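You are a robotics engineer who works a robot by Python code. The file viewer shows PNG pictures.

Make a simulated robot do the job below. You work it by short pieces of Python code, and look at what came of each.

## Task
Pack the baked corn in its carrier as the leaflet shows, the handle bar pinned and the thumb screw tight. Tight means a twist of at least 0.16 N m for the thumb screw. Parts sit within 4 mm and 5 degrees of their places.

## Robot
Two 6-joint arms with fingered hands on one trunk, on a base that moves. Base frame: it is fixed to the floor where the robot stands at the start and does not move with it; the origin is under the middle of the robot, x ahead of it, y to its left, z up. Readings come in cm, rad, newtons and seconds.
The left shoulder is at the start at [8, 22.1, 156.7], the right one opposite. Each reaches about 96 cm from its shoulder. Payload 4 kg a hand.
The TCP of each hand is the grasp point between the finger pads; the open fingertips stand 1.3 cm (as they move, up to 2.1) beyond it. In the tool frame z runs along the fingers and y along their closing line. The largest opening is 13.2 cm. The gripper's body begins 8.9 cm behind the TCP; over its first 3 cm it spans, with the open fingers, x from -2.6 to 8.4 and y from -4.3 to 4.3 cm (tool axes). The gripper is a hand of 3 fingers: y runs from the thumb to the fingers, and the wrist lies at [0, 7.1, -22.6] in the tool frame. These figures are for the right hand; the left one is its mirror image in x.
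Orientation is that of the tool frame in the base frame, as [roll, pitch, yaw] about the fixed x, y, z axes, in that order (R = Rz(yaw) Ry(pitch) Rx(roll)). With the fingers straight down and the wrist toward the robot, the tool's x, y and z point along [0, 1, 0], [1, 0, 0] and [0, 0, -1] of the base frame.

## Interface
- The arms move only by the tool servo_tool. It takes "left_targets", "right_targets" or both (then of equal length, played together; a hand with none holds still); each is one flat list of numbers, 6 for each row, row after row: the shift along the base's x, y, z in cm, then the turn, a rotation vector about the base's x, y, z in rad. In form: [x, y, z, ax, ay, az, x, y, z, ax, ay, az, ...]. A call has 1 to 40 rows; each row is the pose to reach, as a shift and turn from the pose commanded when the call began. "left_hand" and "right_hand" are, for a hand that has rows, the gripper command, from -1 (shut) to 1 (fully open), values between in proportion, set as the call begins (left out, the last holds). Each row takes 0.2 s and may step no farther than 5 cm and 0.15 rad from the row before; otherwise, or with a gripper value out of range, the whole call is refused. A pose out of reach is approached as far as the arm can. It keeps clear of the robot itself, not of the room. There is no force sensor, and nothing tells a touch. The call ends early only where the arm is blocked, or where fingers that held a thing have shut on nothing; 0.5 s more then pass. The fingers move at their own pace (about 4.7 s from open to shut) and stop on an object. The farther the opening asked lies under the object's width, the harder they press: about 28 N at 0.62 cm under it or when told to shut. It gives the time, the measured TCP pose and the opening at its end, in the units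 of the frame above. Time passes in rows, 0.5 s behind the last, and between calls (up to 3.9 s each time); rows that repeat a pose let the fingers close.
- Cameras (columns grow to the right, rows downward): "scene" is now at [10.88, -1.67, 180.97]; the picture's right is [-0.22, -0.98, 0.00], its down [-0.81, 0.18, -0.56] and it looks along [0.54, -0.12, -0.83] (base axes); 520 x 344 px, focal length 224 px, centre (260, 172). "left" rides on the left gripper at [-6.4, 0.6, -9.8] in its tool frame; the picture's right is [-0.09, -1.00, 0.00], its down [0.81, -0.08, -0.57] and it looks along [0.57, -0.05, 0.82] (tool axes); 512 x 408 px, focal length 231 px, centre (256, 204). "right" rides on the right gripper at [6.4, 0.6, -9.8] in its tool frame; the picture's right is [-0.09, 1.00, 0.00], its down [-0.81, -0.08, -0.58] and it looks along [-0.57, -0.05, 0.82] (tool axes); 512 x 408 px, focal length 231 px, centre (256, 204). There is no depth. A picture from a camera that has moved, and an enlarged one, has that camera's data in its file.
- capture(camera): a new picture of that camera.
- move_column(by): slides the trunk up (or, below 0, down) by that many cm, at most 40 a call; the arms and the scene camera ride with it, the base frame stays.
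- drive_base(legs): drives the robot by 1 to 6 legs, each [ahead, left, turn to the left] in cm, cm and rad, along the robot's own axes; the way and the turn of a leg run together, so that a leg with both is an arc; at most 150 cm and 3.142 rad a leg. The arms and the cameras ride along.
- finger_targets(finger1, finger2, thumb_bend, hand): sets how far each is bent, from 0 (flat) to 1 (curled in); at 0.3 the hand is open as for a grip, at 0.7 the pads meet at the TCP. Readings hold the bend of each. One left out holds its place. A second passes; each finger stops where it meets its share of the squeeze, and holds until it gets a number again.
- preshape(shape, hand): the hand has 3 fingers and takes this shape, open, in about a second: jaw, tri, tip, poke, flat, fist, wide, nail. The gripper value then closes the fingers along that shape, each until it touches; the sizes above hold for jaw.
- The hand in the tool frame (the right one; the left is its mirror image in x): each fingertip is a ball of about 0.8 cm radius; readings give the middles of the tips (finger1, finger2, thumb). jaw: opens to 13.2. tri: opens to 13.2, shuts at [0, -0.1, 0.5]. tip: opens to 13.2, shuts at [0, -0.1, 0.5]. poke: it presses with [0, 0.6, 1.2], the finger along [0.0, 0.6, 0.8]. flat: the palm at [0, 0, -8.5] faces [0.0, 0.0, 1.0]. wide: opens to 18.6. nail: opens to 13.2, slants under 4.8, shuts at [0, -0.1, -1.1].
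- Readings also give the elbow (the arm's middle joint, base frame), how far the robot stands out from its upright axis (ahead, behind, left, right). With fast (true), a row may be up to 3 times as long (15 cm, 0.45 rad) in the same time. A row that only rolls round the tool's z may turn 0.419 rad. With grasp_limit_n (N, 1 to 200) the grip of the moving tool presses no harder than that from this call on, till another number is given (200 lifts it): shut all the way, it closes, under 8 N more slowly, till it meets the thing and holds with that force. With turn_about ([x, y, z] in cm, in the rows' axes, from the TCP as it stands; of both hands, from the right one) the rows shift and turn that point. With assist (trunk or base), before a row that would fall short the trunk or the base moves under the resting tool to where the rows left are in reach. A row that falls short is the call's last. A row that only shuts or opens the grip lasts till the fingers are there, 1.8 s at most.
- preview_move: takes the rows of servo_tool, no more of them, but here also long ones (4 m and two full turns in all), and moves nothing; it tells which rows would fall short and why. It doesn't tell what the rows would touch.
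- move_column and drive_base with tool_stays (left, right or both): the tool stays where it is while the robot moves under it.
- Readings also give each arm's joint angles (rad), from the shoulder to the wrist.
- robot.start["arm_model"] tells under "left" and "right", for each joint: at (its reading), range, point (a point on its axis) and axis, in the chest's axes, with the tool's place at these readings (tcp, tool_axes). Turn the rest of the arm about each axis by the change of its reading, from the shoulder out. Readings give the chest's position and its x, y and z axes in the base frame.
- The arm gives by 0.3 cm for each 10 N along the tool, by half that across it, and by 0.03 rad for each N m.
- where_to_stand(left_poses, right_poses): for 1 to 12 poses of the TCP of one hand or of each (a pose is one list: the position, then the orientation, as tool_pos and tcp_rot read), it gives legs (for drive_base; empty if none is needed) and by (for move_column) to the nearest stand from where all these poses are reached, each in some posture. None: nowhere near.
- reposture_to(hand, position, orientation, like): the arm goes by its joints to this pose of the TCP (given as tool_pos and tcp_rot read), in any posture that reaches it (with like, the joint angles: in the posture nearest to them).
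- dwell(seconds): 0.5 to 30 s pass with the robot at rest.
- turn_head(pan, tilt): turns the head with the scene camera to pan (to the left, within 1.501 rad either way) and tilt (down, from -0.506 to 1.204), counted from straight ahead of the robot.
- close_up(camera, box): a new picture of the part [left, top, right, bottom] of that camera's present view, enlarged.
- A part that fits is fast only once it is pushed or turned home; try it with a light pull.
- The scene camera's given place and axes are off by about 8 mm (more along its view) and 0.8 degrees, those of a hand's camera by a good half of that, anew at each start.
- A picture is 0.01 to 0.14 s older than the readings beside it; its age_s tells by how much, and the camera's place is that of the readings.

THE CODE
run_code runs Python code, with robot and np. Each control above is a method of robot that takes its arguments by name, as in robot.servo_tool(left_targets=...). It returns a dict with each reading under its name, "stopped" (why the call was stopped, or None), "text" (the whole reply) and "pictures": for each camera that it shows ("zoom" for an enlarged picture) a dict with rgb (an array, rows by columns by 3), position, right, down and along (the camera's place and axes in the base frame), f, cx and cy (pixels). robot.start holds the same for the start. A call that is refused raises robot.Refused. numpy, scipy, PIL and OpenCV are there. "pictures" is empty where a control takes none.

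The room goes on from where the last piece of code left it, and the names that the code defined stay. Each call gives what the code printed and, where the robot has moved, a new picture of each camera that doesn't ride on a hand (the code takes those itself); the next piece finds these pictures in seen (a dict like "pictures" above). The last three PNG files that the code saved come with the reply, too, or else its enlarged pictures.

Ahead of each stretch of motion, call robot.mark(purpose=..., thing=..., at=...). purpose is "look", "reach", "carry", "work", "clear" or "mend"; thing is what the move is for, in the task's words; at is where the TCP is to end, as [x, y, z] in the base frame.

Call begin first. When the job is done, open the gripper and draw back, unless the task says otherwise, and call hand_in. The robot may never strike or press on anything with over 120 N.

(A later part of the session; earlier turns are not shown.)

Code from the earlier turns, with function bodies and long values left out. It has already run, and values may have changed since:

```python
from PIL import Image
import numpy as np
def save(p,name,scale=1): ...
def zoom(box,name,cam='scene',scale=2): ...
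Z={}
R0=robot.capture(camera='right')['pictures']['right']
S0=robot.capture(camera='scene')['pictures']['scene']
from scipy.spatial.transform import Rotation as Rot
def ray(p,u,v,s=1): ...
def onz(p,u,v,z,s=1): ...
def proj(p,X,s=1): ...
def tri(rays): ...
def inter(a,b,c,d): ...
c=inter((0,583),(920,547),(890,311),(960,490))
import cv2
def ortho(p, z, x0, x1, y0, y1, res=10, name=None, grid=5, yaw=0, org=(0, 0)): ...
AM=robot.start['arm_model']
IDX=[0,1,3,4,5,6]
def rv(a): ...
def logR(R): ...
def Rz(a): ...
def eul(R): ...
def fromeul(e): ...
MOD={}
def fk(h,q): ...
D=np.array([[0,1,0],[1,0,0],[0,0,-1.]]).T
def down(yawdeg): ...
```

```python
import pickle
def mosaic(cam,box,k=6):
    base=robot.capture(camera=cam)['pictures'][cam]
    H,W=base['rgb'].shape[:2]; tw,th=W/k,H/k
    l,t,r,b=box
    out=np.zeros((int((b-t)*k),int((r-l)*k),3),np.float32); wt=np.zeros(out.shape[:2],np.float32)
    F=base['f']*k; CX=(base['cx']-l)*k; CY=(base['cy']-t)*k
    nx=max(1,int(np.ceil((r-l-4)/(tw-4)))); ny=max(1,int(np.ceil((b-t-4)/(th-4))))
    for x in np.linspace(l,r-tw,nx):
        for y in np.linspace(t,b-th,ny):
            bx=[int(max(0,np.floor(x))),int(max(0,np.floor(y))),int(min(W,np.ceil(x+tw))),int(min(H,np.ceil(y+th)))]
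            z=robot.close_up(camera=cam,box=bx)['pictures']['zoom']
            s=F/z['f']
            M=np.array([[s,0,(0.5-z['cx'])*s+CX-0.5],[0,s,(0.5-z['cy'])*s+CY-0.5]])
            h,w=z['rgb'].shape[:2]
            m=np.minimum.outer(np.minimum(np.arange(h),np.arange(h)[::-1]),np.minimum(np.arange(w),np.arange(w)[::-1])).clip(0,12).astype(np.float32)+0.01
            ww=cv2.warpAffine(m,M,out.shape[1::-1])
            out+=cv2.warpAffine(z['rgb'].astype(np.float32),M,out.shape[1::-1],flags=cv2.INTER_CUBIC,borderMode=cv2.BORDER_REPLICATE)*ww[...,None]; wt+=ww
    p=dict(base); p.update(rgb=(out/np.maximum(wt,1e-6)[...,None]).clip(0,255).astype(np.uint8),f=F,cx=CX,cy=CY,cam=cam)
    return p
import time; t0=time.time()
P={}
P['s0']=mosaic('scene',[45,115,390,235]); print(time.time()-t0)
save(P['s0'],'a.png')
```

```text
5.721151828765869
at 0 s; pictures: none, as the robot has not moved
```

View /workdir/runs/start0/a.png

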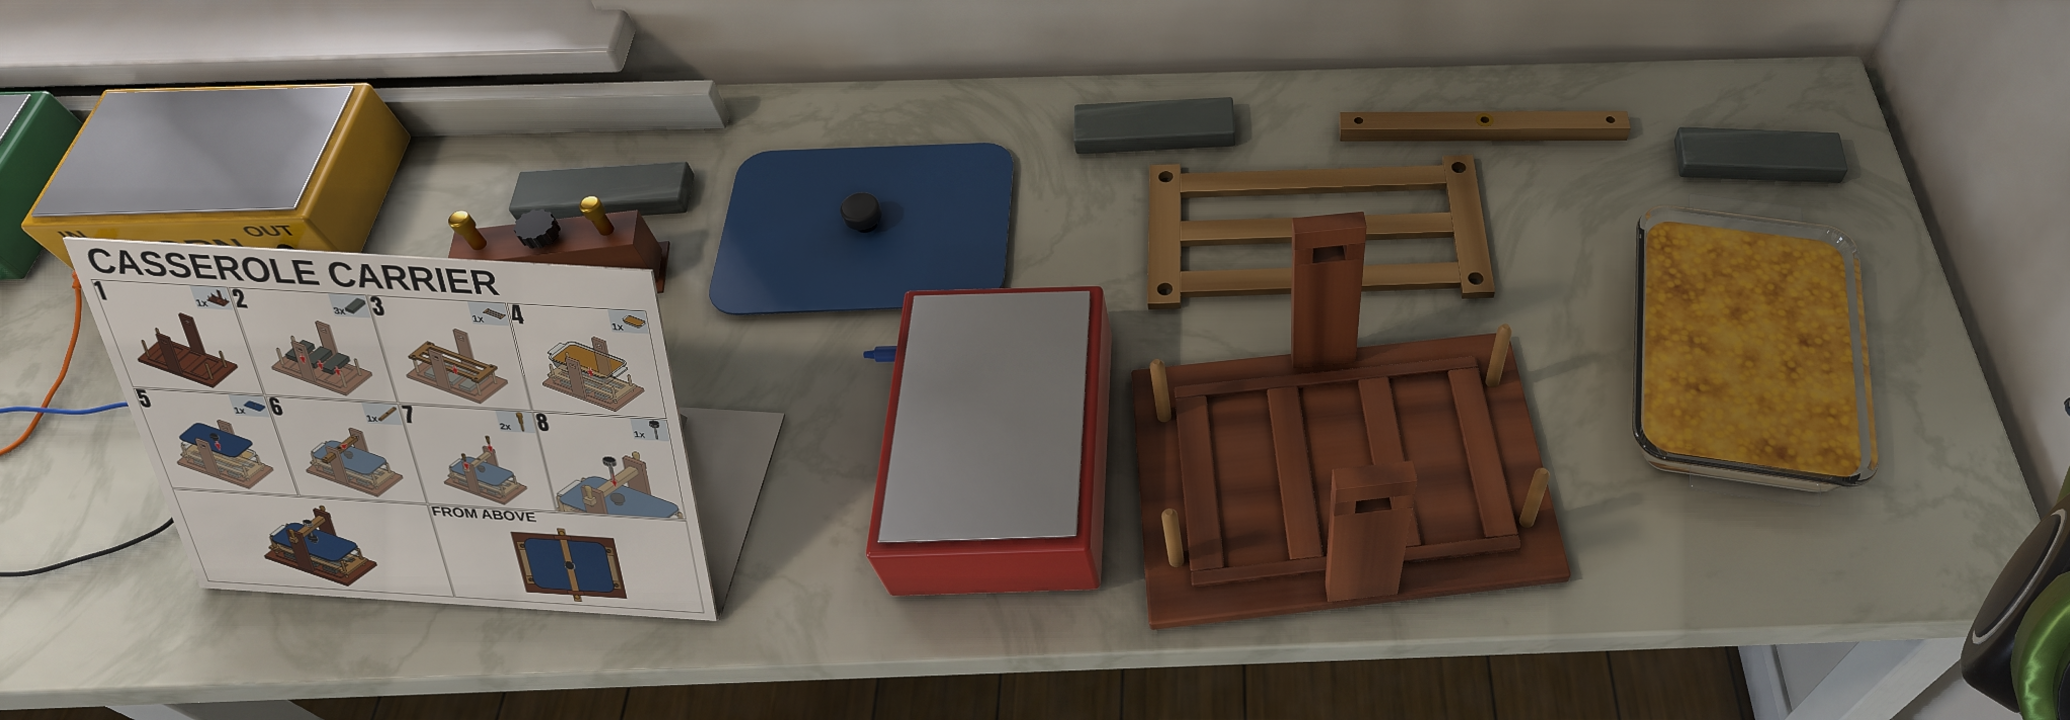

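```python
s=P['s0']; ZT=77.5
def vert(p,bot,top,zb):
    B=onz(p,*bot,zb); X,e=tri([(B,np.array([0,0,1.])),ray(p,*top)]); return B,X,e[0]
print('red',vert(s,(1100,588),(1090,543),ZT),vert(s,(890,596),(867,552),ZT))
print('post',vert(s,(1326,601),(1334,487),ZT+1.2))
print('post2',vert(s,(1294,368),(1294,233),ZT+1.2))
print('dowel',vert(s,(1495,381),(1504,328),ZT+1.2))
a,b=onz(s,717,620,ZT),onz(s,209,588,ZT); print(a,b,np.linalg.norm(a-b))
for z in (98,100,102,104,106):
    c,d=onz(s,654,269,z),onz(s,64,238,z); print(z,c,d,np.linalg.norm(c-d),np.linalg.norm(c-a))
print('dish')
for uv in [(1639,225),(1633,425),(1860,255),(1878,460),(1670,208),(1830,225),(1665,456),(1850,484)]: print(onz(s,*uv,ZT+5))

# analytic IK
Q0={h:fk(h,np.zeros(6)) for h in MOD}
def wrap(a): return (a+np.pi)%(2*np.pi)-np.pi
WT=np.array([0,7.08,-22.56])
def ik_all(h,p,R):
    # p,R in chest frame
    p0,R0_,P0,A0=Q0[h]; sg=1 if h=='left' else -1
    W=p+R@WT; S=P0[1]; d=W-S
    L1v=P0[2]-S; L2v=P0[4]-P0[2]; L1=np.hypot(L1v[0],L1v[2]); L2=np.hypot(L2v[0],L2v[2])
    a1=np.arctan2(L1v[0],-L1v[2]); a2=np.arctan2(L2v[0],-L2v[2])
    out=[]
    for flip in (0,1):
        az=wrap(np.arctan2(d[1],d[0])+np.pi*flip); r=np.hypot(d[0],d[1])*(1-2*flip); L=np.hypot(r,d[2])
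        c=(L*L-L1*L1-L2*L2)/(2*L1*L2)
        if abs(c)>1 or abs(az)>2.0: continue
        e=np.arccos(c); q3=e+a1-a2
        q2=np.arctan2(r,-d[2])-np.arctan2(L2*np.sin(e),L1+L2*np.cos(e))-a1
        Ra=Rz(az)@rv([0,-(q2+q3),0]); M=Ra.T@R@R0_.T
        A,B,C=Rot.from_matrix(M).as_euler('ZYZ')
        for (x,y,z) in ((A,B,C),(wrap(A+np.pi),-B,wrap(C+np.pi))):
            out.append(np.array([sg*az,q2,q3,sg*x,-y,sg*z]))
    return out
def margin(h,q): 
    r=MOD[h]['rng']; return np.minimum(q-r[:,0],r[:,1]-q)
for h in MOD:
    print(ik_all(h,MOD[h]['tcp'],MOD[h]['R']),MOD[h]['at'])
```

```text
red (array([58.042,  3.692, 77.5  ]), array([58.054,  3.582, 85.948]), np.float64(0.11046340458363481)) (array([61.144, 20.642, 77.5  ]), array([61.197, 20.522, 85.655]), np.float64(0.13051090119875214))
post (array([ 52.336, -14.094,  78.7  ]), array([ 52.322, -14.141,  98.537]), np.float64(0.04909289724142116))
post2 (array([ 74.805, -16.549,  78.7  ]), array([ 74.812, -16.52 ,  98.274]), np.float64(0.029712794228428374))
dowel (array([ 69.477, -33.862,  78.7  ]), array([ 69.549, -33.73 ,  87.011]), np.float64(0.15008628958338466))
[62.132 34.497 77.5  ] [74.228 75.408 77.5  ] 42.662244310962976
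98 [82.439 32.379 98.   ] [95.734 77.555 98.   ] 47.09136145205835 28.93262588974146
100 [ 80.714  31.559 100.   ] [ 93.688  75.645 100.   ] 45.95621955855327 29.328577775522184
102 [ 78.989  30.738 102.   ] [ 91.643  73.736 102.   ] 44.82107766504819 29.975527613736624
104 [ 77.264  29.917 104.   ] [ 89.598  71.826 104.   ] 43.68593577154311 30.85769247751422
106 [ 75.539  29.096 106.   ] [ 87.552  69.916 106.   ] 42.55079387803801 31.95559829325224
dish
[ 80.836 -51.059  82.5  ]
[ 60.518 -42.737  82.5  ]
[ 73.016 -69.669  82.5  ]
[ 52.842 -61.447  82.5  ]
[ 82.129 -54.661  82.5  ]
[ 76.899 -68.52   82.5  ]
[ 57.107 -44.27   82.5  ]
[ 51.278 -58.166  82.5  ]
[array([ 1.013,  0.577,  1.066, -0.634, -1.976, -1.17 ]), array([1.013, 0.577, 1.066, 2.507, 1.976, 1.972])] [ 1.014  0.578  1.066 -0.635 -1.976 -1.171]
[array([ 0.879,  0.609,  0.981, -0.578, -2.008, -1.017]), array([0.879, 0.609, 0.981, 2.564, 2.008, 2.125])] [ 0.881  0.61   0.981 -0.578 -2.008 -1.018]
at 0 s; pictures: none, as the robot has not moved
```

```python
last=dict(robot.start)
def upd(r,show=True):
    for k,v in r.items():
        if k not in('pictures',): last[k]=v
    if r.get('stopped'): print('STOPPED:',r['stopped'])
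    return r
def pose(h): return np.array(last[h+'_tool_pos'],float),fromeul(last[h+'_tcp_rot'])
def joints(h): return np.array(last[h+'_joint angles'])[IDX]
def chest_now():
    U,_,Vt=np.linalg.svd(np.array(last['chest axes']).T); return np.array(last['chest position'],float),U@Vt
def chest(x,y,hd,z): return np.array([x,y,z],float),Rz(np.radians(hd))
def ikw(h,p,R,ch): return ik_all(h,ch[1].T@(np.asarray(p,float)-ch[0]),ch[1].T@R)
def fkw(h,q,ch):
    p,R,Pj,A=fk(h,q); return ch[1]@p+ch[0],ch[1]@R,Pj@ch[1].T+ch[0]
TY=np.radians(-10.4)
def T(u,v,z=0): return Rz(TY)@np.array([u,v,z],float)
OBS={}
def box(n,c,half,yaw=0,R=None): OBS[n]=(np.array(c,float),np.array(half,float),Rz(np.radians(yaw)) if R is None else R)
box('table',T(83,40,ZT-2),(32.5,107,2),-10.4); box('backwall',T(126,0,130),(10,300,130),-10.4); box('rightwall',T(0,-77.5,130),(300,10,130),-10.4)
box('red',(72,9.8,ZT+4.2),(12.8,8.7,4.3),-10.4); box('postF',(53,-17.2,88),(1,3,10.6),-4.5); box('postB',(75.5,-19.4,88),(1,3,10.6),-4.5)
a,b,c,d=[np.array(x) for x in ((62.1,34.5,77.5),(74.2,75.4,77.5),(75.5,29.1,106),(87.6,69.9,106))]
e2=(b-a)/np.linalg.norm(b-a); e3=(c-a)-e2*((c-a)@e2); e3/=np.linalg.norm(e3)
box('leaflet',(a+b+c+d)/4,(0.5,22,16),R=np.array([np.cross(e2,e3),e2,e3]).T)
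box('sill',T(113,130,92),(6,68,3),-10.4)
def sdist(n,X):
    c,hf,R=OBS[n]; d=np.abs((X-c)@R)-hf
    return np.linalg.norm(np.maximum(d,0),axis=-1)+np.minimum(d.max(-1),0)
def spheres(h,q,ch):
    p,R,J=fkw(h,q,ch); sx=1 if h=='right' else -1
    S=[];r=[];nm=[]
    for t in np.linspace(0.3,1,5): S.append(J[1]+(J[2]-J[1])*t);r.append(7.5);nm.append('upper')
    for t in np.linspace(0,1,5): S.append(J[3]+(J[4]-J[3])*t);r.append(6 if t in(0,1) else 5);nm.append('fore' if t<1 else 'wrist')
    for x,rr,n in (((0,2.6,-17.2),4.5,'neck'),((0,0,-12),4.6,'palm'),((6.4*sx,0.6,-11),3,'cam')):
        S.append(p+R@np.array(x));r.append(rr);nm.append(n)
    return np.array(S),np.array(r),nm
def clear(h,q,ch):
    S,r,nm=spheres(h,q,ch); best=(1e9,'')
    for n in OBS:
        d=sdist(n,S)-r; i=d.argmin()
        if d[i]<best[0]: best=(round(float(d[i]),1),nm[i]+'-'+n)
    return best
def bestq(h,p,R,ch,br=-1):
    c=[q for q in ikw(h,p,R,ch) if br==0 or np.sign(q[4])==br]
    if not c: return None
    return max(c,key=lambda q:margin(h,q).min())
def report(h,L,ch,br=-1):
    for n,p,R in L:
        q=bestq(h,p,R,ch,br)
        print(' ',h,n,None if q is None else (np.round(q,2),round(margin(h,q).min(),2),clear(h,q,ch)))
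Ls=[('B',(89.5,-68.5,79),down(-195)),('Bup',(89.5,-68.5,92),down(-195)),('pR',(63.5,-26,80),down(-94.5)),('pRup',(63.5,-26,93),down(-94.5)),('pM',(64,-18.3,80),down(-94.5)),('rack',(90,-22,79),down(-190)),('rack',(90,-22,79),down(-10)),('rackpl',(64,-18.3,82),down(-4.5)),('rackplup',(64,-18.3,102),down(-4.5))]
for st in [(36,-14,-10,135),(34,-14,-10,132),(36,-20,-10,138),(36,-14,0,138)]:
    print(st); report('right',Ls,chest(*st))
```

```text
(36, -14, -10, 135)
  right B (array([ 0.43,  0.39,  1.29,  0.26, -1.02,  2.74]), np.float64(0.26), (7.0, 'cam-rightwall'))
  right Bup (array([ 0.43,  0.45,  1.57,  0.22, -1.36,  2.83]), np.float64(0.17), (7.0, 'cam-rightwall'))
  right pR (array([-0.35, -0.39,  2.18,  0.67, -1.58,  1.9 ]), np.float64(0.39), (3.5, 'cam-postB'))
  right pRup (array([-0.35, -0.26,  2.48,  0.72, -1.91,  2.18]), np.float64(0.08), (5.5, 'cam-postB'))
  right pM (array([-0.63, -0.31,  2.12,  0.59, -1.43,  2.14]), np.float64(0.45), (1.1, 'cam-postB'))
  right rack (array([-0.53,  0.22,  1.53, -0.37, -1.14, -2.56]), np.float64(0.44), (-2.6, 'fore-postB'))
  right rack (array([-0.41,  0.62,  0.91,  0.32, -2.16,  0.5 ]), np.float64(-0.15), (1.5, 'fore-postB'))
  right rackpl (array([-0.7 , -0.03,  1.92,  0.58, -2.41,  0.94]), np.float64(-0.4), (0.9, 'wrist-postB'))
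  right rackplup (array([-0.7 ,  0.24,  2.25,  1.47, -2.76,  1.94]), np.float64(-0.76), (3.3, 'upper-postF'))
(34, -14, -10, 132)
  right B (array([ 0.41,  0.44,  1.29,  0.23, -1.07,  2.78]), np.float64(0.22), (7.0, 'cam-rightwall'))
  right Bup (array([ 0.41,  0.52,  1.55,  0.21, -1.4 ,  2.86]), np.float64(0.14), (7.0, 'cam-rightwall'))
  right pR (array([-0.33, -0.32,  2.21,  0.68, -1.67,  1.96]), np.float64(0.34), (3.5, 'cam-postB'))
  right pRup (array([-0.33, -0.14,  2.49,  0.76, -2.01,  2.26]), np.float64(-0.0), (5.5, 'cam-postB'))
  right pM (array([-0.6 , -0.24,  2.15,  0.6 , -1.53,  2.17]), np.float64(0.41), (1.1, 'cam-postB'))
  right rack (array([-0.52,  0.28,  1.53, -0.35, -1.2 , -2.6 ]), np.float64(0.41), (-2.9, 'fore-postB'))
  right rack (array([-0.4 ,  0.68,  0.88,  0.32, -2.2 ,  0.51]), np.float64(-0.19), (0.9, 'fore-postB'))
  right rackpl (array([-0.68,  0.03,  1.94,  0.62, -2.49,  0.98]), np.float64(-0.48), (0.9, 'wrist-postB'))
  right rackplup (array([-0.68,  0.34,  2.22,  1.66, -2.78,  2.13]), np.float64(-0.77), (1.7, 'upper-postF'))
(36, -20, -10, 138)
  right B (array([ 0.33,  0.3 ,  1.33,  0.19, -0.95,  2.85]), np.float64(0.16), (7.0, 'cam-rightwall'))
  right Bup (array([ 0.33,  0.34,  1.65,  0.16, -1.31,  2.91]), np.float64(0.09), (7.0, 'cam-rightwall'))
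  right pR (array([-0.58, -0.35,  2.06,  0.62, -1.38,  2.04]), np.float64(0.51), (3.5, 'cam-postB'))
  right pRup (array([-0.58, -0.26,  2.38,  0.61, -1.72,  2.28]), np.float64(0.19), (5.5, 'cam-postB'))
  right pM (array([-0.82, -0.23,  1.96,  0.53, -1.27,  2.25]), np.float64(0.6), (1.1, 'cam-postB'))
  right rack (array([-0.65,  0.29,  1.34, -0.46, -1.09, -2.39]), np.float64(0.61), (-1.8, 'fore-postB'))
  right rack (array([-0.51,  0.74,  0.6 ,  0.35, -1.95,  0.54]), np.float64(0.05), (5.5, 'fore-postB'))
  right rackpl (array([-0.83,  0.04,  1.75,  0.59, -2.26,  1.01]), np.float64(-0.25), (0.9, 'wrist-postB'))
  right rackplup (array([-0.83,  0.25,  2.12,  1.15, -2.65,  1.71]), np.float64(-0.64), (7.4, 'fore-postF'))
(36, -14, 0, 138)
  right B (array([ 0.66,  0.31,  1.31,  0.31, -0.98,  2.65]), np.float64(0.35), (7.0, 'cam-rightwall'))
  right Bup (array([ 0.66,  0.36,  1.63,  0.26, -1.33,  2.76]), np.float64(0.24), (7.0, 'cam-rightwall'))
  right pR (array([-0.16, -0.51,  2.16,  0.68, -1.49,  1.81]), np.float64(0.4), (3.5, 'cam-postB'))
  right pRup (array([-0.16, -0.43,  2.51,  0.7 , -1.81,  2.07]), np.float64(0.06), (5.5, 'cam-postB'))
  right pM (array([-0.5 , -0.42,  2.11,  0.59, -1.31,  2.1 ]), np.float64(0.45), (1.1, 'cam-postB'))
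  right rack (array([-0.37,  0.11,  1.58, -0.39, -1.1 , -2.52]), np.float64(0.48), (-2.3, 'fore-postB'))
  right rack (array([-0.24,  0.48,  1.05,  0.32, -2.17,  0.5 ]), np.float64(-0.16), (1.4, 'fore-postB'))
  right rackpl (array([-0.56, -0.15,  1.95,  0.55, -2.32,  0.91]), np.float64(-0.31), (0.9, 'wrist-postB'))
  right rackplup (array([-0.56,  0.09,  2.34,  1.3 , -2.73,  1.8 ]), np.float64(-0.72), (5.1, 'upper-postF'))
at 0 s; pictures: none, as the robot has not moved
```

```python
def ori(h,psi,lean=0,tilt=0):
    # lean>0: the hand's top leans away from the camera side ; tilt about tool x
    sx=1 if h=='right' else -1
    return down(psi)@rv([0,sx*np.radians(lean),0])@rv([np.radians(tilt),0,0])
print(ori('right',-94.5,10)[:,2])
for lean in (-15,0,15):
  print('lean',lean)
  res=[]
  for u in (38,42,46):
    for v in range(0,70,4):
      for hd in (-30,-20,-10,0,10,20):
        for z in (135,142,149):
            x,y,_=T(u,v); ch=chest(x,y,hd,z); m=[]
            for zz in (79,92):
                q=bestq('right',(108,-9.5,zz),ori('right',-188,lean),ch); 
                m.append(-9 if q is None or q[5]<0 else min(margin('right',q).min(),clear('right',q,ch)[0]/10))
            if min(m)<0: continue
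            best=(-9,)
            for ps in (170,-10):
                mm=[]
                for zz in (79,95):
                    q=bestq('left',(110.5,46.5,zz),ori('left',ps,lean),ch)
                    mm.append(-9 if q is None or q[5]<-1 else min(margin('left',q).min(),clear('left',q,ch)[0]/10))
                best=max(best,(round(min(mm),2),ps))
            res.append((round(min(min(m),best[0]),2),round(min(m),2),best,u,v,hd,z))
  res.sort(reverse=True); print(*res[:4],sep='\n'); res.sort(key=lambda r:(r[1]<0.1,r[4])); print(*res[:3],sep='\n')
```

```text
[ 0.173 -0.014 -0.985]
lean -15
(np.float64(0.08), np.float64(0.29), (np.float64(0.08), 170), 46, 36, 20, 149)
(0.05, np.float64(0.2), (0.05, 170), 42, 36, 10, 149)
(0.05, np.float64(0.15), (0.05, 170), 38, 36, 0, 149)
(-0.07, 0.33, (-0.07, 170), 46, 40, 20, 149)
(-9, np.float64(0.1), (-9, 170), 46, 28, 20, 149)
(-0.23, np.float64(0.11), (-0.23, 170), 46, 32, 10, 149)
(-0.61, np.float64(0.1), (-0.61, 170), 46, 32, 20, 142)
lean 0
(-0.04, np.float64(0.11), (-0.04, 170), 46, 32, 20, 149)
(-0.06, np.float64(0.01), (-0.06, 170), 42, 32, 10, 149)
(-0.13, np.float64(0.22), (-0.13, 170), 46, 36, 20, 149)
(-0.14, np.float64(0.12), (-0.14, 170), 42, 36, 10, 149)
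(-0.04, np.float64(0.11), (-0.04, 170), 46, 32, 20, 149)
(-9, np.float64(0.1), (-9, 170), 42, 32, 20, 149)
(-0.13, np.float64(0.22), (-0.13, 170), 46, 36, 20, 149)
lean 15
(-0.33, np.float64(0.03), (-0.33, 170), 46, 36, 10, 135)
(np.float64(-0.35), 0.22, (np.float64(-0.35), -10), 46, 68, -10, 142)
(np.float64(-0.38), 0.28, (np.float64(-0.38), -10), 46, 60, 0, 142)
(np.float64(-0.39), 0.35, (np.float64(-0.39), -10), 42, 60, -10, 142)
(-0.42, np.float64(0.12), (-0.42, 170), 46, 36, 20, 135)
(-0.48, np.float64(0.1), (-0.48, 170), 42, 36, 20, 135)
(-9, np.float64(0.1), (-9, 170), 46, 36, 20, 142)
at 0 s; pictures: none, as the robot has not moved
```

```python
from scipy.ndimage import gaussian_filter1d
def dense_cart(wps,round_cm=2.0,n=400):
    # wps: list of (p,R); corners are rounded
    d=[max(np.linalg.norm(np.array(b[0])-np.array(a[0])),30*np.linalg.norm(logR(b[1]@a[1].T)),1e-3) for a,b in zip(wps,wps[1:])]
    S=np.r_[0,np.cumsum(d)]; ss=np.linspace(0,S[-1],n); Pp=[];Q=[]
    for s_ in ss:
        i=min(np.searchsorted(S,s_,'right')-1,len(d)-1); t=(s_-S[i])/d[i]; a,b=wps[i],wps[i+1]
        Pp.append(np.array(a[0])*(1-t)+np.array(b[0])*t); q=Rot.from_matrix(rv(logR(b[1]@a[1].T)*t)@a[1]).as_quat()
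        if Q and q@Q[-1]<0: q=-q
        Q.append(q)
    X=np.c_[np.array(Pp),np.array(Q)]
    if len(wps)>2 and round_cm>0:
        E=np.r_[2*X[0]-X[:0:-1],X,2*X[-1]-X[-2::-1]]; X=gaussian_filter1d(E,round_cm/S[-1]*n,axis=0)[n-1:2*n-1]
    return [(x[:3],Rot.from_quat(x[3:]).as_matrix()) for x in X]
def dense_joint(h,qs,ch=None,n=400,start=None,end=None,sm=0.08):
    ch=ch or chest_now(); qs=np.array(qs); d=np.abs(np.diff(qs,axis=0)).max(1)+1e-6; S=np.r_[0,np.cumsum(d)]/d.sum()
    X=np.stack([np.interp(np.linspace(0,1,n),S,qs[:,j]) for j in range(6)],1)
    if len(qs)>2:
        E=np.r_[2*X[0]-X[:0:-1],X,2*X[-1]-X[-2::-1]]; X=gaussian_filter1d(E,sm*n,axis=0)[n-1:2*n-1]
    out=[fkw(h,q,ch)[:2] for q in X]; start=start or pose(h); end=end or out[-1]
    e0=start[0]-out[0][0]; r0=logR(start[1]@out[0][1].T); e1=np.array(end[0])-out[-1][0]; r1=logR(end[1]@out[-1][1].T)
    return [(p+e0*(1-t)+e1*t,rv(r0*(1-t)+r1*t)@R) for (p,R),t in zip(out,np.linspace(0,1,n))]
def timeit(paths,v=4.2,w=0.135,ramp=3,slow_end=0,slow_start=0,vs=0.8):
    # paths: dict hand->dense list (equal length) -> dict hand->rows
    n=len(next(iter(paths.values()))); c=np.zeros(n-1)
    for h,D_ in paths.items():
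        dp=np.array([np.linalg.norm(b[0]-a[0]) for a,b in zip(D_,D_[1:])]); dr=np.array([np.linalg.norm(logR(b[1]@a[1].T)) for a,b in zip(D_,D_[1:])])
        s_=np.cumsum(dp); vv=np.full(n-1,float(v))
        if slow_end: vv=np.minimum(vv,vs+0.5*np.maximum(0,s_[-1]-s_-slow_end))
        if slow_start: vv=np.minimum(vv,vs+0.5*np.maximum(0,s_-slow_start))
        c=np.maximum(c,np.maximum(dp/vv,dr/w))
    C=np.r_[0,np.cumsum(c+1e-9)]; N=1
    while True:
        k=np.arange(N); sp=np.minimum(1,np.minimum((k+1)/(1 if slow_start else ramp),(N-k)/(1 if slow_end else ramp)))
        if sp.sum()>=C[-1]: break
        N+=1
    cs=np.cumsum(sp)/sp.sum()*C[-1]; f=np.interp(cs,C,np.arange(n)); out={}
    for h,D_ in paths.items():
        rows=[]
        for x in f:
            i=min(int(x),n-2); t=x-i; a,b=D_[i],D_[i+1]; rows.append((a[0]*(1-t)+b[0]*t,rv(logR(b[1]@a[1].T)*t)@a[1]))
        out[h]=rows
    return out
def check(h,rows,ch=None,q=None,verbose=False):
    ch=ch or chest_now(); q=joints(h) if q is None else q; mm=(9,);cl=(99,'');step=0;sing=9
    for i,(p,R) in enumerate(rows):
        c=ikw(h,p,R,ch)
        if not c: print(h,'row',i,'out of reach',p); return None
        c=[q+wrap(x-q) for x in c]; qn=min(c,key=lambda x:np.abs(x-q).sum()); step=max(step,np.abs(qn-q).max()); q=qn
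        m=margin(h,q); mm=min(mm,(round(float(m.min()),2),int(m.argmin()),i)); cl=min(cl,clear(h,q,ch)+(i,)); sing=min(sing,abs(q[4]))
        if verbose: print(i,np.round(p,1),np.round(q,2),clear(h,q,ch))
    print(h,len(rows),'rows; margin(j,row)',mm,'clear',cl,'maxstep %.2f sing %.2f'%(step,sing),'q_end',np.round(q,2)); return q
def flat(rows,ref): return [float(x) for p,R in rows for x in (*(p-ref[0]),*logR(R@ref[1].T))]
def preview(rows):
    r=robot.preview_move(**{h+'_targets':flat(rows[h][::1+len(rows[h])//41][:40],pose(h)) for h in rows}); print(r['text'])
def status(hs=('left','right')):
    for h in hs: print(h,last[h+'_tool_pos'],last[h+'_tcp_rot'],'open',last[h+'_opening'],'bend',last[h+'_bend'],'q',np.round(joints(h),2))
    print('t',last['time_s'],'chest',last['chest position'],'base',last['robot x, y, heading'])
def send(rows,grip=None,**kw):
    n=len(next(iter(rows.values()))); ref={h:pose(h) for h in rows}; k=int(np.ceil(n/40)); cuts=np.linspace(0,n,k+1).astype(int)
    for a,b in zip(cuts,cuts[1:]):
        args={h+'_targets':flat(rows[h][a:b],ref[h]) for h in rows}
        if grip and a==0: args.update({h+'_hand':float(g) for h,g in grip.items()})
        r=upd(robot.servo_tool(**args,**kw))
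        if r.get('stopped'): print(r['text']); break
        ref={h:rows[h][b-1] for h in rows}
    for h in rows:
        p,R=pose(h); print(h,'err',p-rows[h][-1][0],np.degrees(logR(R@rows[h][-1][1].T)))
    status(list(rows)); return r
def gv(w): return 2*w/13.2-1
ST1=(42.9,-9.9,-5,146); ch1=chest(*ST1)
qR=bestq('right',(88,-67.5,94),down(-195),ch1); print(qR)
qL=bestq('left',(76,24,114),down(165),ch1); print(qL,clear('left',qL,ch1))
rows=timeit({'right':dense_joint('right',[joints('right'),qR]),'left':dense_joint('left',[joints('left'),qL])})
check('right',rows['right'],verbose=True);check('left',rows['left'],verbose=True); preview(rows)
```

```text
[ 0.706  0.236  1.62   0.352 -1.248  2.603]
[ 0.799 -0.043  2.68   0.66  -2.087  2.663] (14.5, 'fore-leaflet')
0 [ 38.9 -67.8 102.2] [ 0.88  0.61  0.97 -0.57 -1.99 -0.97] (3.6, 'wrist-rightwall')
1 [ 39.6 -68.3 102.1] [ 0.87  0.6   0.99 -0.55 -1.98 -0.89] (3.8, 'palm-rightwall')
2 [ 40.5 -69.1 102. ] [ 0.87  0.59  1.01 -0.52 -1.95 -0.77] (4.0, 'palm-rightwall')
3 [ 41.4 -69.9 102. ] [ 0.86  0.58  1.03 -0.48 -1.93 -0.65] (4.2, 'palm-rightwall')
4 [ 42.2 -70.6 102.1] [ 0.85  0.56  1.05 -0.45 -1.9  -0.53] (4.5, 'palm-rightwall')
5 [ 42.9 -71.2 102.3] [ 0.85  0.55  1.08 -0.42 -1.88 -0.41] (4.8, 'palm-rightwall')
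6 [ 43.5 -71.8 102.6] [ 0.84  0.54  1.1  -0.39 -1.85 -0.28] (5.1, 'palm-rightwall')
7 [ 44.  -72.3 102.9] [ 0.84  0.52  1.12 -0.36 -1.83 -0.16] (5.5, 'palm-rightwall')
8 [ 44.4 -72.7 103.3] [ 0.83  0.51  1.15 -0.32 -1.8  -0.03] (5.8, 'palm-rightwall')
9 [ 44.7 -73.  103.7] [ 0.82  0.5   1.17 -0.29 -1.77  0.1 ] (6.3, 'palm-rightwall')
10 [ 44.9 -73.1 104.1] [ 0.82  0.48  1.19 -0.26 -1.74  0.23] (6.7, 'palm-rightwall')
11 [ 45.  -73.2 104.5] [ 0.81  0.47  1.22 -0.22 -1.72  0.36] (7.2, 'palm-rightwall')
12 [ 45.1 -73.  104.8] [ 0.81  0.46  1.24 -0.19 -1.69  0.49] (7.6, 'palm-rightwall')
13 [ 45.  -72.8 105. ] [ 0.8   0.44  1.26 -0.16 -1.66  0.62] (8.2, 'palm-rightwall')
14 [ 44.9 -72.4 105.2] [ 0.79  0.43  1.29 -0.12 -1.64  0.74] (8.7, 'palm-rightwall')
15 [ 44.9 -71.9 105.3] [ 0.79  0.42  1.31 -0.09 -1.61  0.87] (9.3, 'palm-rightwall')
16 [ 44.8 -71.3 105.3] [ 0.78  0.4   1.33 -0.06 -1.58  1.  ] (9.9, 'palm-rightwall')
17 [ 44.7 -70.5 105.3] [ 0.78  0.39  1.36 -0.02 -1.56  1.13] (10.1, 'cam-rightwall')
18 [ 44.7 -69.6 105.2] [ 0.77  0.38  1.38  0.01 -1.53  1.25] (10.0, 'cam-rightwall')
19 [ 44.7 -68.5 105. ] [ 0.76  0.36  1.4   0.04 -1.5   1.38] (10.0, 'cam-rightwall')
20 [ 44.8 -67.4 104.8] [ 0.76  0.35  1.42  0.07 -1.48  1.5 ] (10.1, 'cam-rightwall')
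21 [ 45.  -66.1 104.6] [ 0.75  0.34  1.45  0.1  -1.45  1.63] (10.3, 'cam-rightwall')
22 [ 45.3 -64.8 104.3] [ 0.75  0.32  1.47  0.14 -1.42  1.75] (10.5, 'cam-rightwall')
23 [ 45.7 -63.3 104.2] [ 0.74  0.31  1.49  0.17 -1.4   1.87] (10.8, 'cam-rightwall')
24 [ 46.2 -61.8 104. ] [ 0.73  0.3   1.51  0.2  -1.37  2.  ] (11.2, 'cam-rightwall')
25 [ 46.9 -60.2 103.9] [ 0.73  0.29  1.53  0.23 -1.35  2.12] (11.7, 'cam-rightwall')
26 [ 47.6 -58.5 103.9] [ 0.72  0.27  1.56  0.26 -1.32  2.24] (12.3, 'cam-rightwall')
27 [ 48.4 -56.9 104. ] [ 0.72  0.26  1.58  0.29 -1.29  2.36] (13.0, 'cam-rightwall')
28 [ 49.4 -55.2 104.3] [ 0.71  0.25  1.6   0.32 -1.27  2.48] (13.8, 'cam-rightwall')
29 [ 50.  -54.  104.5] [ 0.71  0.24  1.61  0.34 -1.25  2.56] (14.4, 'cam-rightwall')
30 [ 50.3 -53.4 104.7] [ 0.71  0.24  1.62  0.35 -1.24  2.6 ] (14.7, 'cam-rightwall')
right 31 rows; margin(j,row) (0.01, 4, 0) clear (3.6, 'wrist-rightwall', 0) maxstep 0.13 sing 1.24 q_end [ 0.71  0.24  1.62  0.35 -1.24  2.6 ]
0 [ 32.2  71.6 103.5] [ 1.01  0.58  1.07 -0.62 -1.97 -1.12] (44.4, 'cam-table')
1 [ 33.   72.  103.8] [ 1.    0.56  1.1  -0.59 -1.97 -1.04] (43.8, 'cam-table')
2 [ 34.   72.4 104.3] [ 1.    0.54  1.16 -0.55 -1.98 -0.91] (43.0, 'cam-table')
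3 [ 35.   72.8 104.9] [ 0.99  0.52  1.21 -0.51 -1.98 -0.78] (42.4, 'cam-table')
4 [ 35.8  73.2 105.7] [ 0.98  0.5   1.27 -0.46 -1.99 -0.66] (42.0, 'cam-table')
5 [ 36.4  73.4 106.6] [ 0.98  0.48  1.32 -0.42 -1.99 -0.53] (41.2, 'cam-leaflet')
6 [ 36.9  73.4 107.6] [ 0.97  0.46  1.38 -0.37 -1.99 -0.39] (40.6, 'cam-leaflet')
7 [ 37.3  73.4 108.6] [ 0.96  0.43  1.44 -0.33 -2.   -0.26] (40.1, 'cam-leaflet')
8 [ 37.5  73.1 109.7] [ 0.95  0.41  1.49 -0.28 -2.   -0.13] (39.8, 'cam-leaflet')
9 [ 37.6  72.8 110.7] [ 0.95  0.39  1.55 -0.24 -2.01  0.01] (39.6, 'cam-leaflet')
10 [ 37.6  72.2 111.8] [ 0.94  0.37  1.61 -0.19 -2.01  0.15] (39.5, 'cam-leaflet')
11 [ 37.5  71.5 112.8] [ 0.93  0.34  1.67 -0.14 -2.02  0.29] (39.6, 'cam-leaflet')
12 [ 37.2  70.6 113.7] [ 0.92  0.32  1.73 -0.1  -2.02  0.42] (39.9, 'cam-leaflet')
13 [ 37.   69.5 114.6] [ 0.91  0.3   1.79 -0.05 -2.02  0.56] (40.3, 'cam-leaflet')
14 [ 36.6  68.3 115.4] [ 0.91  0.28  1.84 -0.   -2.03  0.69] (40.7, 'cam-leaflet')
15 [ 36.2  67.  116.2] [ 0.9   0.25  1.9   0.04 -2.03  0.83] (41.3, 'cam-leaflet')
16 [ 35.8  65.5 116.8] [ 0.89  0.23  1.96  0.09 -2.03  0.96] (41.9, 'cam-leaflet')
17 [ 35.4  63.8 117.5] [ 0.88  0.21  2.02  0.13 -2.04  1.1 ] (42.6, 'cam-leaflet')
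18 [ 35.   62.1 118. ] [ 0.88  0.19  2.07  0.18 -2.04  1.23] (43.4, 'cam-leaflet')
19 [ 34.6  60.2 118.6] [ 0.87  0.17  2.13  0.22 -2.05  1.37] (44.2, 'cam-leaflet')
20 [ 34.2  58.2 119.1] [ 0.86  0.15  2.19  0.27 -2.05  1.5 ] (45.0, 'cam-leaflet')
21 [ 33.8  56.1 119.6] [ 0.86  0.12  2.24  0.31 -2.05  1.63] (45.5, 'palm-leaflet')
22 [ 33.4  53.9 120.1] [ 0.85  0.1   2.3   0.36 -2.06  1.76] (45.9, 'palm-leaflet')
23 [ 33.1  51.6 120.6] [ 0.84  0.08  2.35  0.4  -2.06  1.89] (46.3, 'palm-leaflet')
24 [ 32.7  49.2 121.2] [ 0.83  0.06  2.41  0.44 -2.06  2.02] (46.7, 'palm-leaflet')
25 [ 32.3  46.8 121.8] [ 0.83  0.04  2.46  0.49 -2.07  2.15] (47.2, 'palm-leaflet')
26 [ 31.9  44.3 122.4] [ 0.82  0.02  2.52  0.53 -2.07  2.28] (47.7, 'palm-leaflet')
27 [ 31.5  41.8 123.1] [ 0.81 -0.    2.57  0.57 -2.08  2.41] (48.4, 'palm-leaflet')
28 [ 31.   39.2 123.9] [ 0.81 -0.02  2.63  0.62 -2.08  2.54] (49.1, 'palm-leaflet')
29 [ 30.6  37.5 124.4] [ 0.8  -0.04  2.66  0.65 -2.08  2.62] (49.6, 'palm-leaflet')
30 [ 30.5  36.6 124.7] [ 0.8  -0.04  2.68  0.66 -2.08  2.66] (49.9, 'palm-leaflet')
left 31 rows; margin(j,row) (-0.11, 2, 30) clear (39.5, 'cam-leaflet', 10) maxstep 0.14 sing 1.97 q_end [ 0.8  -0.04  2.68  0.66 -2.08  2.66]
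left hand would fall short: row 14, 15, 16, 17, 18, 19, 20, 21, 22, 23, 24, 25, 26, 27, 28, 29, 30, 31 (row 14: joint 5 at its end (1 is at the shoulder); short by 0.9 cm and 0.052 rad; no clear posture reaches the last pose from here; it does with the base -10.0 cm ahead and 0.0 to the left; it does with the tool turned by [-0.436, -0.297, 0.0] rad about the base axes; with assist the robot looks for a place from which the rows are in reach)
right hand would fall short: row 29 (row 29: joint 5 at its end (1 is at the shoulder); short by 1.5 cm and 4.765 rad; another posture of the arm reaches the last pose; with assist the robot looks for a place from which the rows are in reach)
left fingertips at the last pose, as now bent (base frame): [[23.3, 39.0, 124.3], [22.9, 36.7, 124.3], [37.7, 35.2, 124.4]]
right fingertips at the last pose, as now bent (base frame): [[42.8, -53.3, 104.3], [43.2, -50.9, 104.3], [57.7, -54.7, 104.4]]
at 0 s; pictures: scene
```

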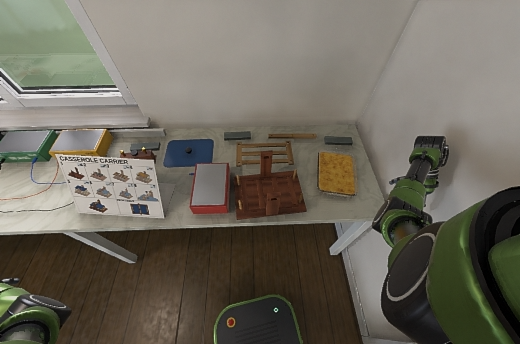

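```python
def flat(rows,ref):
    out=[];prev=np.zeros(3)
    for p,R in rows:
        a=logR(R@ref[1].T); n=np.linalg.norm(a)
        if n>1e-6: a=min((a*(1+2*np.pi*k/n) for k in(-1,0,1)),key=lambda x:np.linalg.norm(x-prev))
        prev=a; out+=[float(x) for x in (*(p-ref[0]),*a)]
    return out
OPEN={'left':13.2,'right':13.2}
_sph=spheres
def spheres(h,q,ch):
    S,r,nm=_sph(h,q,ch); p,R,J=fkw(h,q,ch); w=OPEN[h]/2+0.8
    F=np.array([(1.2,w,0.5),(-1.2,w,0.5),(0,-w,0.5),(1.4,max(w,3),-5),(-1.4,max(w,3),-5),(0,-max(w,3),-5)])
    return np.r_[S,p+F@R.T],np.r_[r,[0.8]*3,[1.4]*3],nm+['tip']*3+['finger']*3
def clear(h,q,ch):
    S,r,nm=spheres(h,q,ch); best=(1e9,'')
    for n in OBS:
        d=sdist(n,S)-r
        if n=='table': d[-6:]=99
        i=d.argmin()
        if d[i]<best[0]: best=(round(float(d[i]),1),nm[i]+'-'+n)
    return best
def blend(a,b,fp,fr,n=400):
    dr=logR(b[1]@a[1].T) if len(b)==2 else b[2]
    return [(a[0]+(np.array(b[0])-a[0])*fp(t),rv(dr*fr(t))@a[1]) for t in np.linspace(0,1,n)]
pR,RR,_=fkw('right',qR,chest_now())
dR=blend(pose('right'),(pR,RR,np.array([0,0,np.radians(-190)])),lambda t:np.array([t**1.5,1-(1-t)**2.5,t**2]),lambda t:t)
qL=np.array([0.55,0.3,2.1,0.4,-1.55,2.5]); print(fkw('left',qL,ch1)[:2],clear('left',qL,ch1))
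rows=timeit({'right':dR,'left':dense_joint('left',[joints('left'),qL])})
check('right',rows['right'],verbose=True);check('left',rows['left']); preview(rows)
```

```text
(array([101.085,  31.675, 113.965]), array([[-0.228, -0.942,  0.248],
       [-0.944,  0.276,  0.181],
       [-0.239, -0.193, -0.952]])) (6.6, 'fore-leaflet')
0 [ 38.6 -67.1 102.3] [ 0.88  0.61  0.97 -0.56 -2.03 -0.97] (3.5, 'wrist-rightwall')
1 [ 38.7 -66.3 102.3] [ 0.87  0.6   0.98 -0.53 -2.07 -0.9 ] (3.8, 'wrist-rightwall')
2 [ 38.8 -65.1 102.3] [ 0.87  0.59  1.   -0.47 -2.14 -0.78] (4.1, 'wrist-rightwall')
3 [ 39.  -64.  102.3] [ 0.87  0.58  1.02 -0.4  -2.2  -0.65] (4.4, 'wrist-rightwall')
4 [ 39.2 -63.  102.4] [ 0.87  0.57  1.04 -0.32 -2.25 -0.51] (4.6, 'wrist-rightwall')
5 [ 39.5 -62.  102.4] [ 0.87  0.56  1.06 -0.23 -2.29 -0.36] (4.8, 'wrist-rightwall')
6 [ 39.8 -61.1 102.4] [ 0.87  0.55  1.08 -0.13 -2.32 -0.2 ] (5.0, 'wrist-rightwall')
7 [ 40.1 -60.2 102.5] [ 0.87  0.54  1.1  -0.02 -2.34 -0.04] (5.2, 'wrist-rightwall')
8 [ 40.4 -59.4 102.5] [ 0.87  0.52  1.12  0.09 -2.34  0.13] (5.4, 'wrist-rightwall')
9 [ 40.8 -58.7 102.6] [ 0.87  0.51  1.15  0.19 -2.34  0.3 ] (5.6, 'wrist-rightwall')
10 [ 41.2 -58.  102.6] [ 0.87  0.49  1.18  0.3  -2.32  0.46] (5.9, 'wrist-rightwall')
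11 [ 41.6 -57.3 102.7] [ 0.87  0.47  1.21  0.39 -2.29  0.62] (6.2, 'wrist-rightwall')
12 [ 42.  -56.8 102.8] [ 0.87  0.45  1.24  0.47 -2.25  0.77] (6.5, 'wrist-rightwall')
13 [ 42.4 -56.2 102.9] [ 0.88  0.43  1.28  0.55 -2.21  0.92] (6.9, 'wrist-rightwall')
14 [ 42.9 -55.8 102.9] [ 0.87  0.41  1.31  0.6  -2.15  1.05] (7.4, 'wrist-rightwall')
15 [ 43.4 -55.4 103. ] [ 0.87  0.39  1.34  0.65 -2.09  1.18] (7.9, 'wrist-rightwall')
16 [ 43.9 -55.  103.1] [ 0.87  0.37  1.38  0.69 -2.02  1.3 ] (8.5, 'wrist-rightwall')
17 [ 44.4 -54.7 103.2] [ 0.87  0.35  1.41  0.71 -1.95  1.42] (9.1, 'wrist-rightwall')
18 [ 44.9 -54.4 103.4] [ 0.86  0.33  1.44  0.72 -1.88  1.53] (9.8, 'wrist-rightwall')
19 [ 45.5 -54.1 103.5] [ 0.85  0.31  1.48  0.72 -1.8   1.64] (10.6, 'wrist-rightwall')
20 [ 46.  -53.9 103.6] [ 0.84  0.3   1.5   0.71 -1.72  1.75] (11.4, 'wrist-rightwall')
21 [ 46.6 -53.8 103.7] [ 0.83  0.28  1.53  0.69 -1.64  1.86] (12.2, 'wrist-rightwall')
22 [ 47.2 -53.7 103.9] [ 0.81  0.27  1.56  0.66 -1.57  1.97] (13.2, 'wrist-rightwall')
23 [ 47.8 -53.6 104. ] [ 0.79  0.25  1.58  0.62 -1.49  2.08] (14.1, 'wrist-rightwall')
24 [ 48.4 -53.5 104.2] [ 0.77  0.24  1.59  0.57 -1.42  2.2 ] (14.5, 'cam-rightwall')
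25 [ 49.1 -53.5 104.3] [ 0.75  0.24  1.61  0.51 -1.35  2.33] (14.5, 'cam-rightwall')
26 [ 49.7 -53.4 104.5] [ 0.73  0.24  1.62  0.44 -1.29  2.46] (14.5, 'cam-rightwall')
27 [ 50.1 -53.4 104.6] [ 0.71  0.24  1.62  0.38 -1.26  2.56] (14.6, 'cam-rightwall')
28 [ 50.3 -53.4 104.7] [ 0.7   0.24  1.62  0.35 -1.24  2.6 ] (14.7, 'cam-rightwall')
right 29 rows; margin(j,row) (-0.34, 4, 8) clear (3.5, 'wrist-rightwall', 0) maxstep 0.17 sing 1.24 q_end [ 0.7   0.24  1.62  0.35 -1.24  2.6 ]
left 29 rows; margin(j,row) (0.04, 4, 0) clear (24.8, 'tip-leaflet', 26) maxstep 0.14 sing 1.55 q_end [ 0.55  0.3   2.1   0.4  -1.55  2.5 ]
right hand would fall short: row 1, 2, 3, 4, 5, 6, 7, 8, 9, 10, 11, 12, 13, 14, 15, 16, 17, 18, 19, 20, 21, 22, 23, 24, 25, 26, 27, 28, 29 (row 1: joint 5 at its end (1 is at the shoulder); short by 0.4 cm and 0.035 rad; another posture of the arm reaches the last pose; with assist the robot looks for a place from which the rows are in reach)
left fingertips at the last pose, as now bent (base frame): [[47.7, 49.1, 123.1], [47.4, 46.8, 122.6], [61.9, 45.0, 125.7]]
right fingertips at the last pose, as now bent (base frame): [[42.8, -53.3, 104.3], [43.2, -50.9, 104.3], [57.7, -54.7, 104.4]]
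at 0 s; pictures: scene
```

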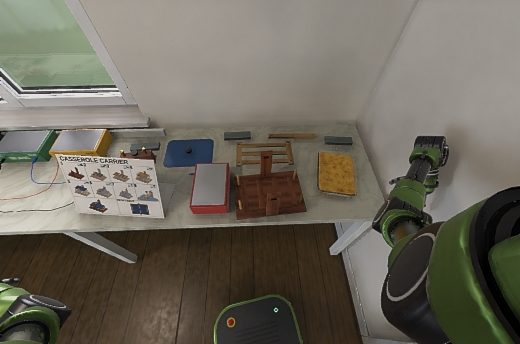

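```python
q0=joints('right')
qR=bestq('right',(88,-64,94),down(-195),ch1); print(qR)
qs=[q0+(qR-q0)*np.array([1-(1-t)**4,t,t,1-(1-t)**3,t,t]) for t in np.linspace(0,1,30)]
qL=np.array([0.3,0.25,2.1,0.4,-1.6,2.5]); print(fkw('left',qL,ch1)[0])
rows=timeit({'right':dense_joint('right',qs,sm=0.02),'left':dense_joint('left',[joints('left'),qL])})
check('right',rows['right'],verbose=True);check('left',rows['left']); preview(rows)
for t in np.linspace(0,1,8):
    c=chest(ST1[0]*t,ST1[1]*t,ST1[2]*t,156.8); print(clear('right',qR,c),clear('left',qL,c))
print(clear('right',qR,ch1),clear('left',qL,ch1),clear('left',qL,chest(*ST1[:3],138)))
```

```text
[ 0.65   0.173  1.705  0.316 -1.25   2.664]
[101.937  18.604 110.86 ]
0 [ 39.7 -67.2 102.1] [ 0.87  0.61  0.98 -0.54 -1.99 -0.96] (4.0, 'wrist-rightwall')
1 [ 42.  -66.7 101.7] [ 0.85  0.6   0.99 -0.48 -1.97 -0.87] (5.2, 'wrist-rightwall')
2 [ 45.  -65.8 101.4] [ 0.82  0.58  1.02 -0.39 -1.94 -0.73] (6.8, 'wrist-rightwall')
3 [ 47.6 -65.1 101.3] [ 0.79  0.56  1.05 -0.3  -1.92 -0.59] (8.3, 'wrist-rightwall')
4 [ 49.9 -64.4 101.4] [ 0.77  0.54  1.08 -0.22 -1.89 -0.44] (9.7, 'wrist-rightwall')
5 [ 51.7 -63.8 101.5] [ 0.75  0.53  1.11 -0.15 -1.86 -0.3 ] (10.5, 'tip-rightwall')
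6 [ 53.2 -63.3 101.8] [ 0.73  0.51  1.14 -0.09 -1.83 -0.16] (10.6, 'tip-rightwall')
7 [ 54.2 -62.9 102.1] [ 0.71  0.49  1.17 -0.03 -1.8  -0.01] (10.5, 'tip-rightwall')
8 [ 54.9 -62.6 102.4] [ 0.7   0.48  1.2   0.02 -1.77  0.13] (10.3, 'tip-rightwall')
9 [ 55.3 -62.3 102.6] [ 0.69  0.46  1.23  0.07 -1.74  0.27] (10.1, 'tip-rightwall')
10 [ 55.4 -62.1 102.9] [ 0.68  0.44  1.25  0.11 -1.71  0.41] (9.9, 'tip-rightwall')
11 [ 55.4 -61.8 103.1] [ 0.67  0.43  1.28  0.15 -1.68  0.54] (9.8, 'tip-rightwall')
12 [ 55.1 -61.5 103.2] [ 0.67  0.41  1.31  0.18 -1.66  0.68] (9.7, 'tip-rightwall')
13 [ 54.7 -61.2 103.3] [ 0.66  0.39  1.34  0.2  -1.63  0.81] (9.8, 'tip-rightwall')
14 [ 54.2 -60.9 103.4] [ 0.66  0.38  1.36  0.23 -1.6   0.95] (10.1, 'tip-rightwall')
15 [ 53.6 -60.4 103.5] [ 0.66  0.36  1.39  0.25 -1.57  1.08] (10.5, 'tip-rightwall')
16 [ 52.9 -59.9 103.5] [ 0.65  0.35  1.42  0.26 -1.55  1.21] (10.8, 'tip-rightwall')
17 [ 52.3 -59.3 103.5] [ 0.65  0.33  1.44  0.28 -1.52  1.35] (11.2, 'tip-rightwall')
18 [ 51.7 -58.7 103.5] [ 0.65  0.31  1.47  0.29 -1.49  1.48] (11.9, 'tip-rightwall')
19 [ 51.1 -57.9 103.5] [ 0.65  0.3   1.5   0.3  -1.46  1.61] (12.8, 'tip-rightwall')
20 [ 50.6 -57.1 103.5] [ 0.65  0.28  1.52  0.31 -1.44  1.74] (13.8, 'tip-rightwall')
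21 [ 50.1 -56.2 103.5] [ 0.65  0.27  1.55  0.31 -1.41  1.87] (15.1, 'tip-rightwall')
22 [ 49.8 -55.2 103.6] [ 0.65  0.25  1.57  0.31 -1.38  2.  ] (16.5, 'tip-rightwall')
23 [ 49.6 -54.2 103.7] [ 0.65  0.23  1.6   0.32 -1.35  2.14] (17.4, 'cam-rightwall')
24 [ 49.5 -53.2 103.8] [ 0.65  0.22  1.63  0.32 -1.33  2.27] (17.4, 'cam-rightwall')
25 [ 49.5 -52.1 104. ] [ 0.65  0.2   1.65  0.32 -1.3   2.4 ] (17.5, 'cam-rightwall')
26 [ 49.7 -51.  104.3] [ 0.65  0.19  1.68  0.32 -1.27  2.53] (17.7, 'cam-rightwall')
27 [ 49.9 -50.3 104.5] [ 0.65  0.18  1.7   0.32 -1.25  2.62] (17.9, 'cam-rightwall')
28 [ 50.  -50.  104.7] [ 0.65  0.17  1.71  0.32 -1.25  2.66] (18.0, 'cam-rightwall')
right 29 rows; margin(j,row) (0.01, 4, 0) clear (4.0, 'wrist-rightwall', 0) maxstep 0.14 sing 1.25 q_end [ 0.65  0.17  1.71  0.32 -1.25  2.66]
left 29 rows; margin(j,row) (0.04, 4, 0) clear (18.0, 'tip-leaflet', 25) maxstep 0.14 sing 1.60 q_end [ 0.3   0.25  2.1   0.4  -1.6   2.5 ]
every row is in reach
left fingertips at the last pose, as now bent (base frame): [[50.5, 37.8, 120.5], [49.5, 35.7, 120.1], [63.3, 30.2, 122.0]]
right fingertips at the last pose, as now bent (base frame): [[42.5, -49.8, 104.3], [42.9, -47.5, 104.3], [57.4, -51.2, 104.4]]
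(18.0, 'cam-rightwall') (19.1, 'tip-leaflet')
(17.0, 'cam-rightwall') (15.9, 'tip-leaflet')
(16.0, 'cam-rightwall') (15.3, 'tip-leaflet')
(15.0, 'cam-rightwall') (14.3, 'tip-leaflet')
(14.0, 'cam-rightwall') (13.1, 'tip-leaflet')
(13.1, 'cam-rightwall') (15.1, 'tip-leaflet')
(12.1, 'cam-rightwall') (17.8, 'fore-leaflet')
(9.0, 'finger-backwall') (11.3, 'tip-backwall')
(9.0, 'finger-backwall') (9.9, 'fore-leaflet') (6.7, 'fore-leaflet')
at 0 s; pictures: scene
```

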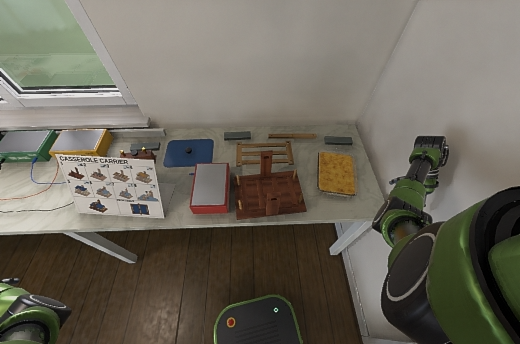

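```python
robot.mark(purpose='reach',thing='stones',at=[50,-50,104.7])
send({h:rows[h][:17] for h in rows},grip={'left':gv(8),'right':gv(8)}); OPEN={'left':8,'right':8}
def cap(cam,key=None,k=0,box=None):
    if k: p=mosaic(cam,box or ([0,0,520,344] if cam=='scene' else [0,0,512,408]),k)
    else: p=dict(robot.capture(camera=cam)['pictures'][cam])
    p['cam']=cam; p['state']=dict(last)
    if key: P[key]=p
    return p
save(cap('left','l1',2),'a.png'); save(cap('right','r1',2),'b.png'); save(cap('scene','s1',3),'c.png')
```

```text
right err [ 0.038 -0.133  0.04 ] [ 0.039 -0.018 -0.218]
left err [-0.243  0.021  0.038] [0.276 0.261 0.1  ]
right [52.97, -60.07, 103.53] [2.615, -0.292, -0.305] open 8.0 bend [0.46, 0.46, 0.45] q [ 0.66  0.34  1.43  0.26 -1.56  1.22]
left [53.93, 62.0, 117.21] [2.268, 0.271, -3.098] open 8.07 bend [0.46, 0.46, 0.45] q [ 0.58  0.38  1.7  -0.01 -1.75  1.05]
t 4.7 chest [0.45, -0.06, 156.78] base [-0.65, -0.2, -0.001]
at 5 s; pictures: scene, a.png, b.png, c.png
```

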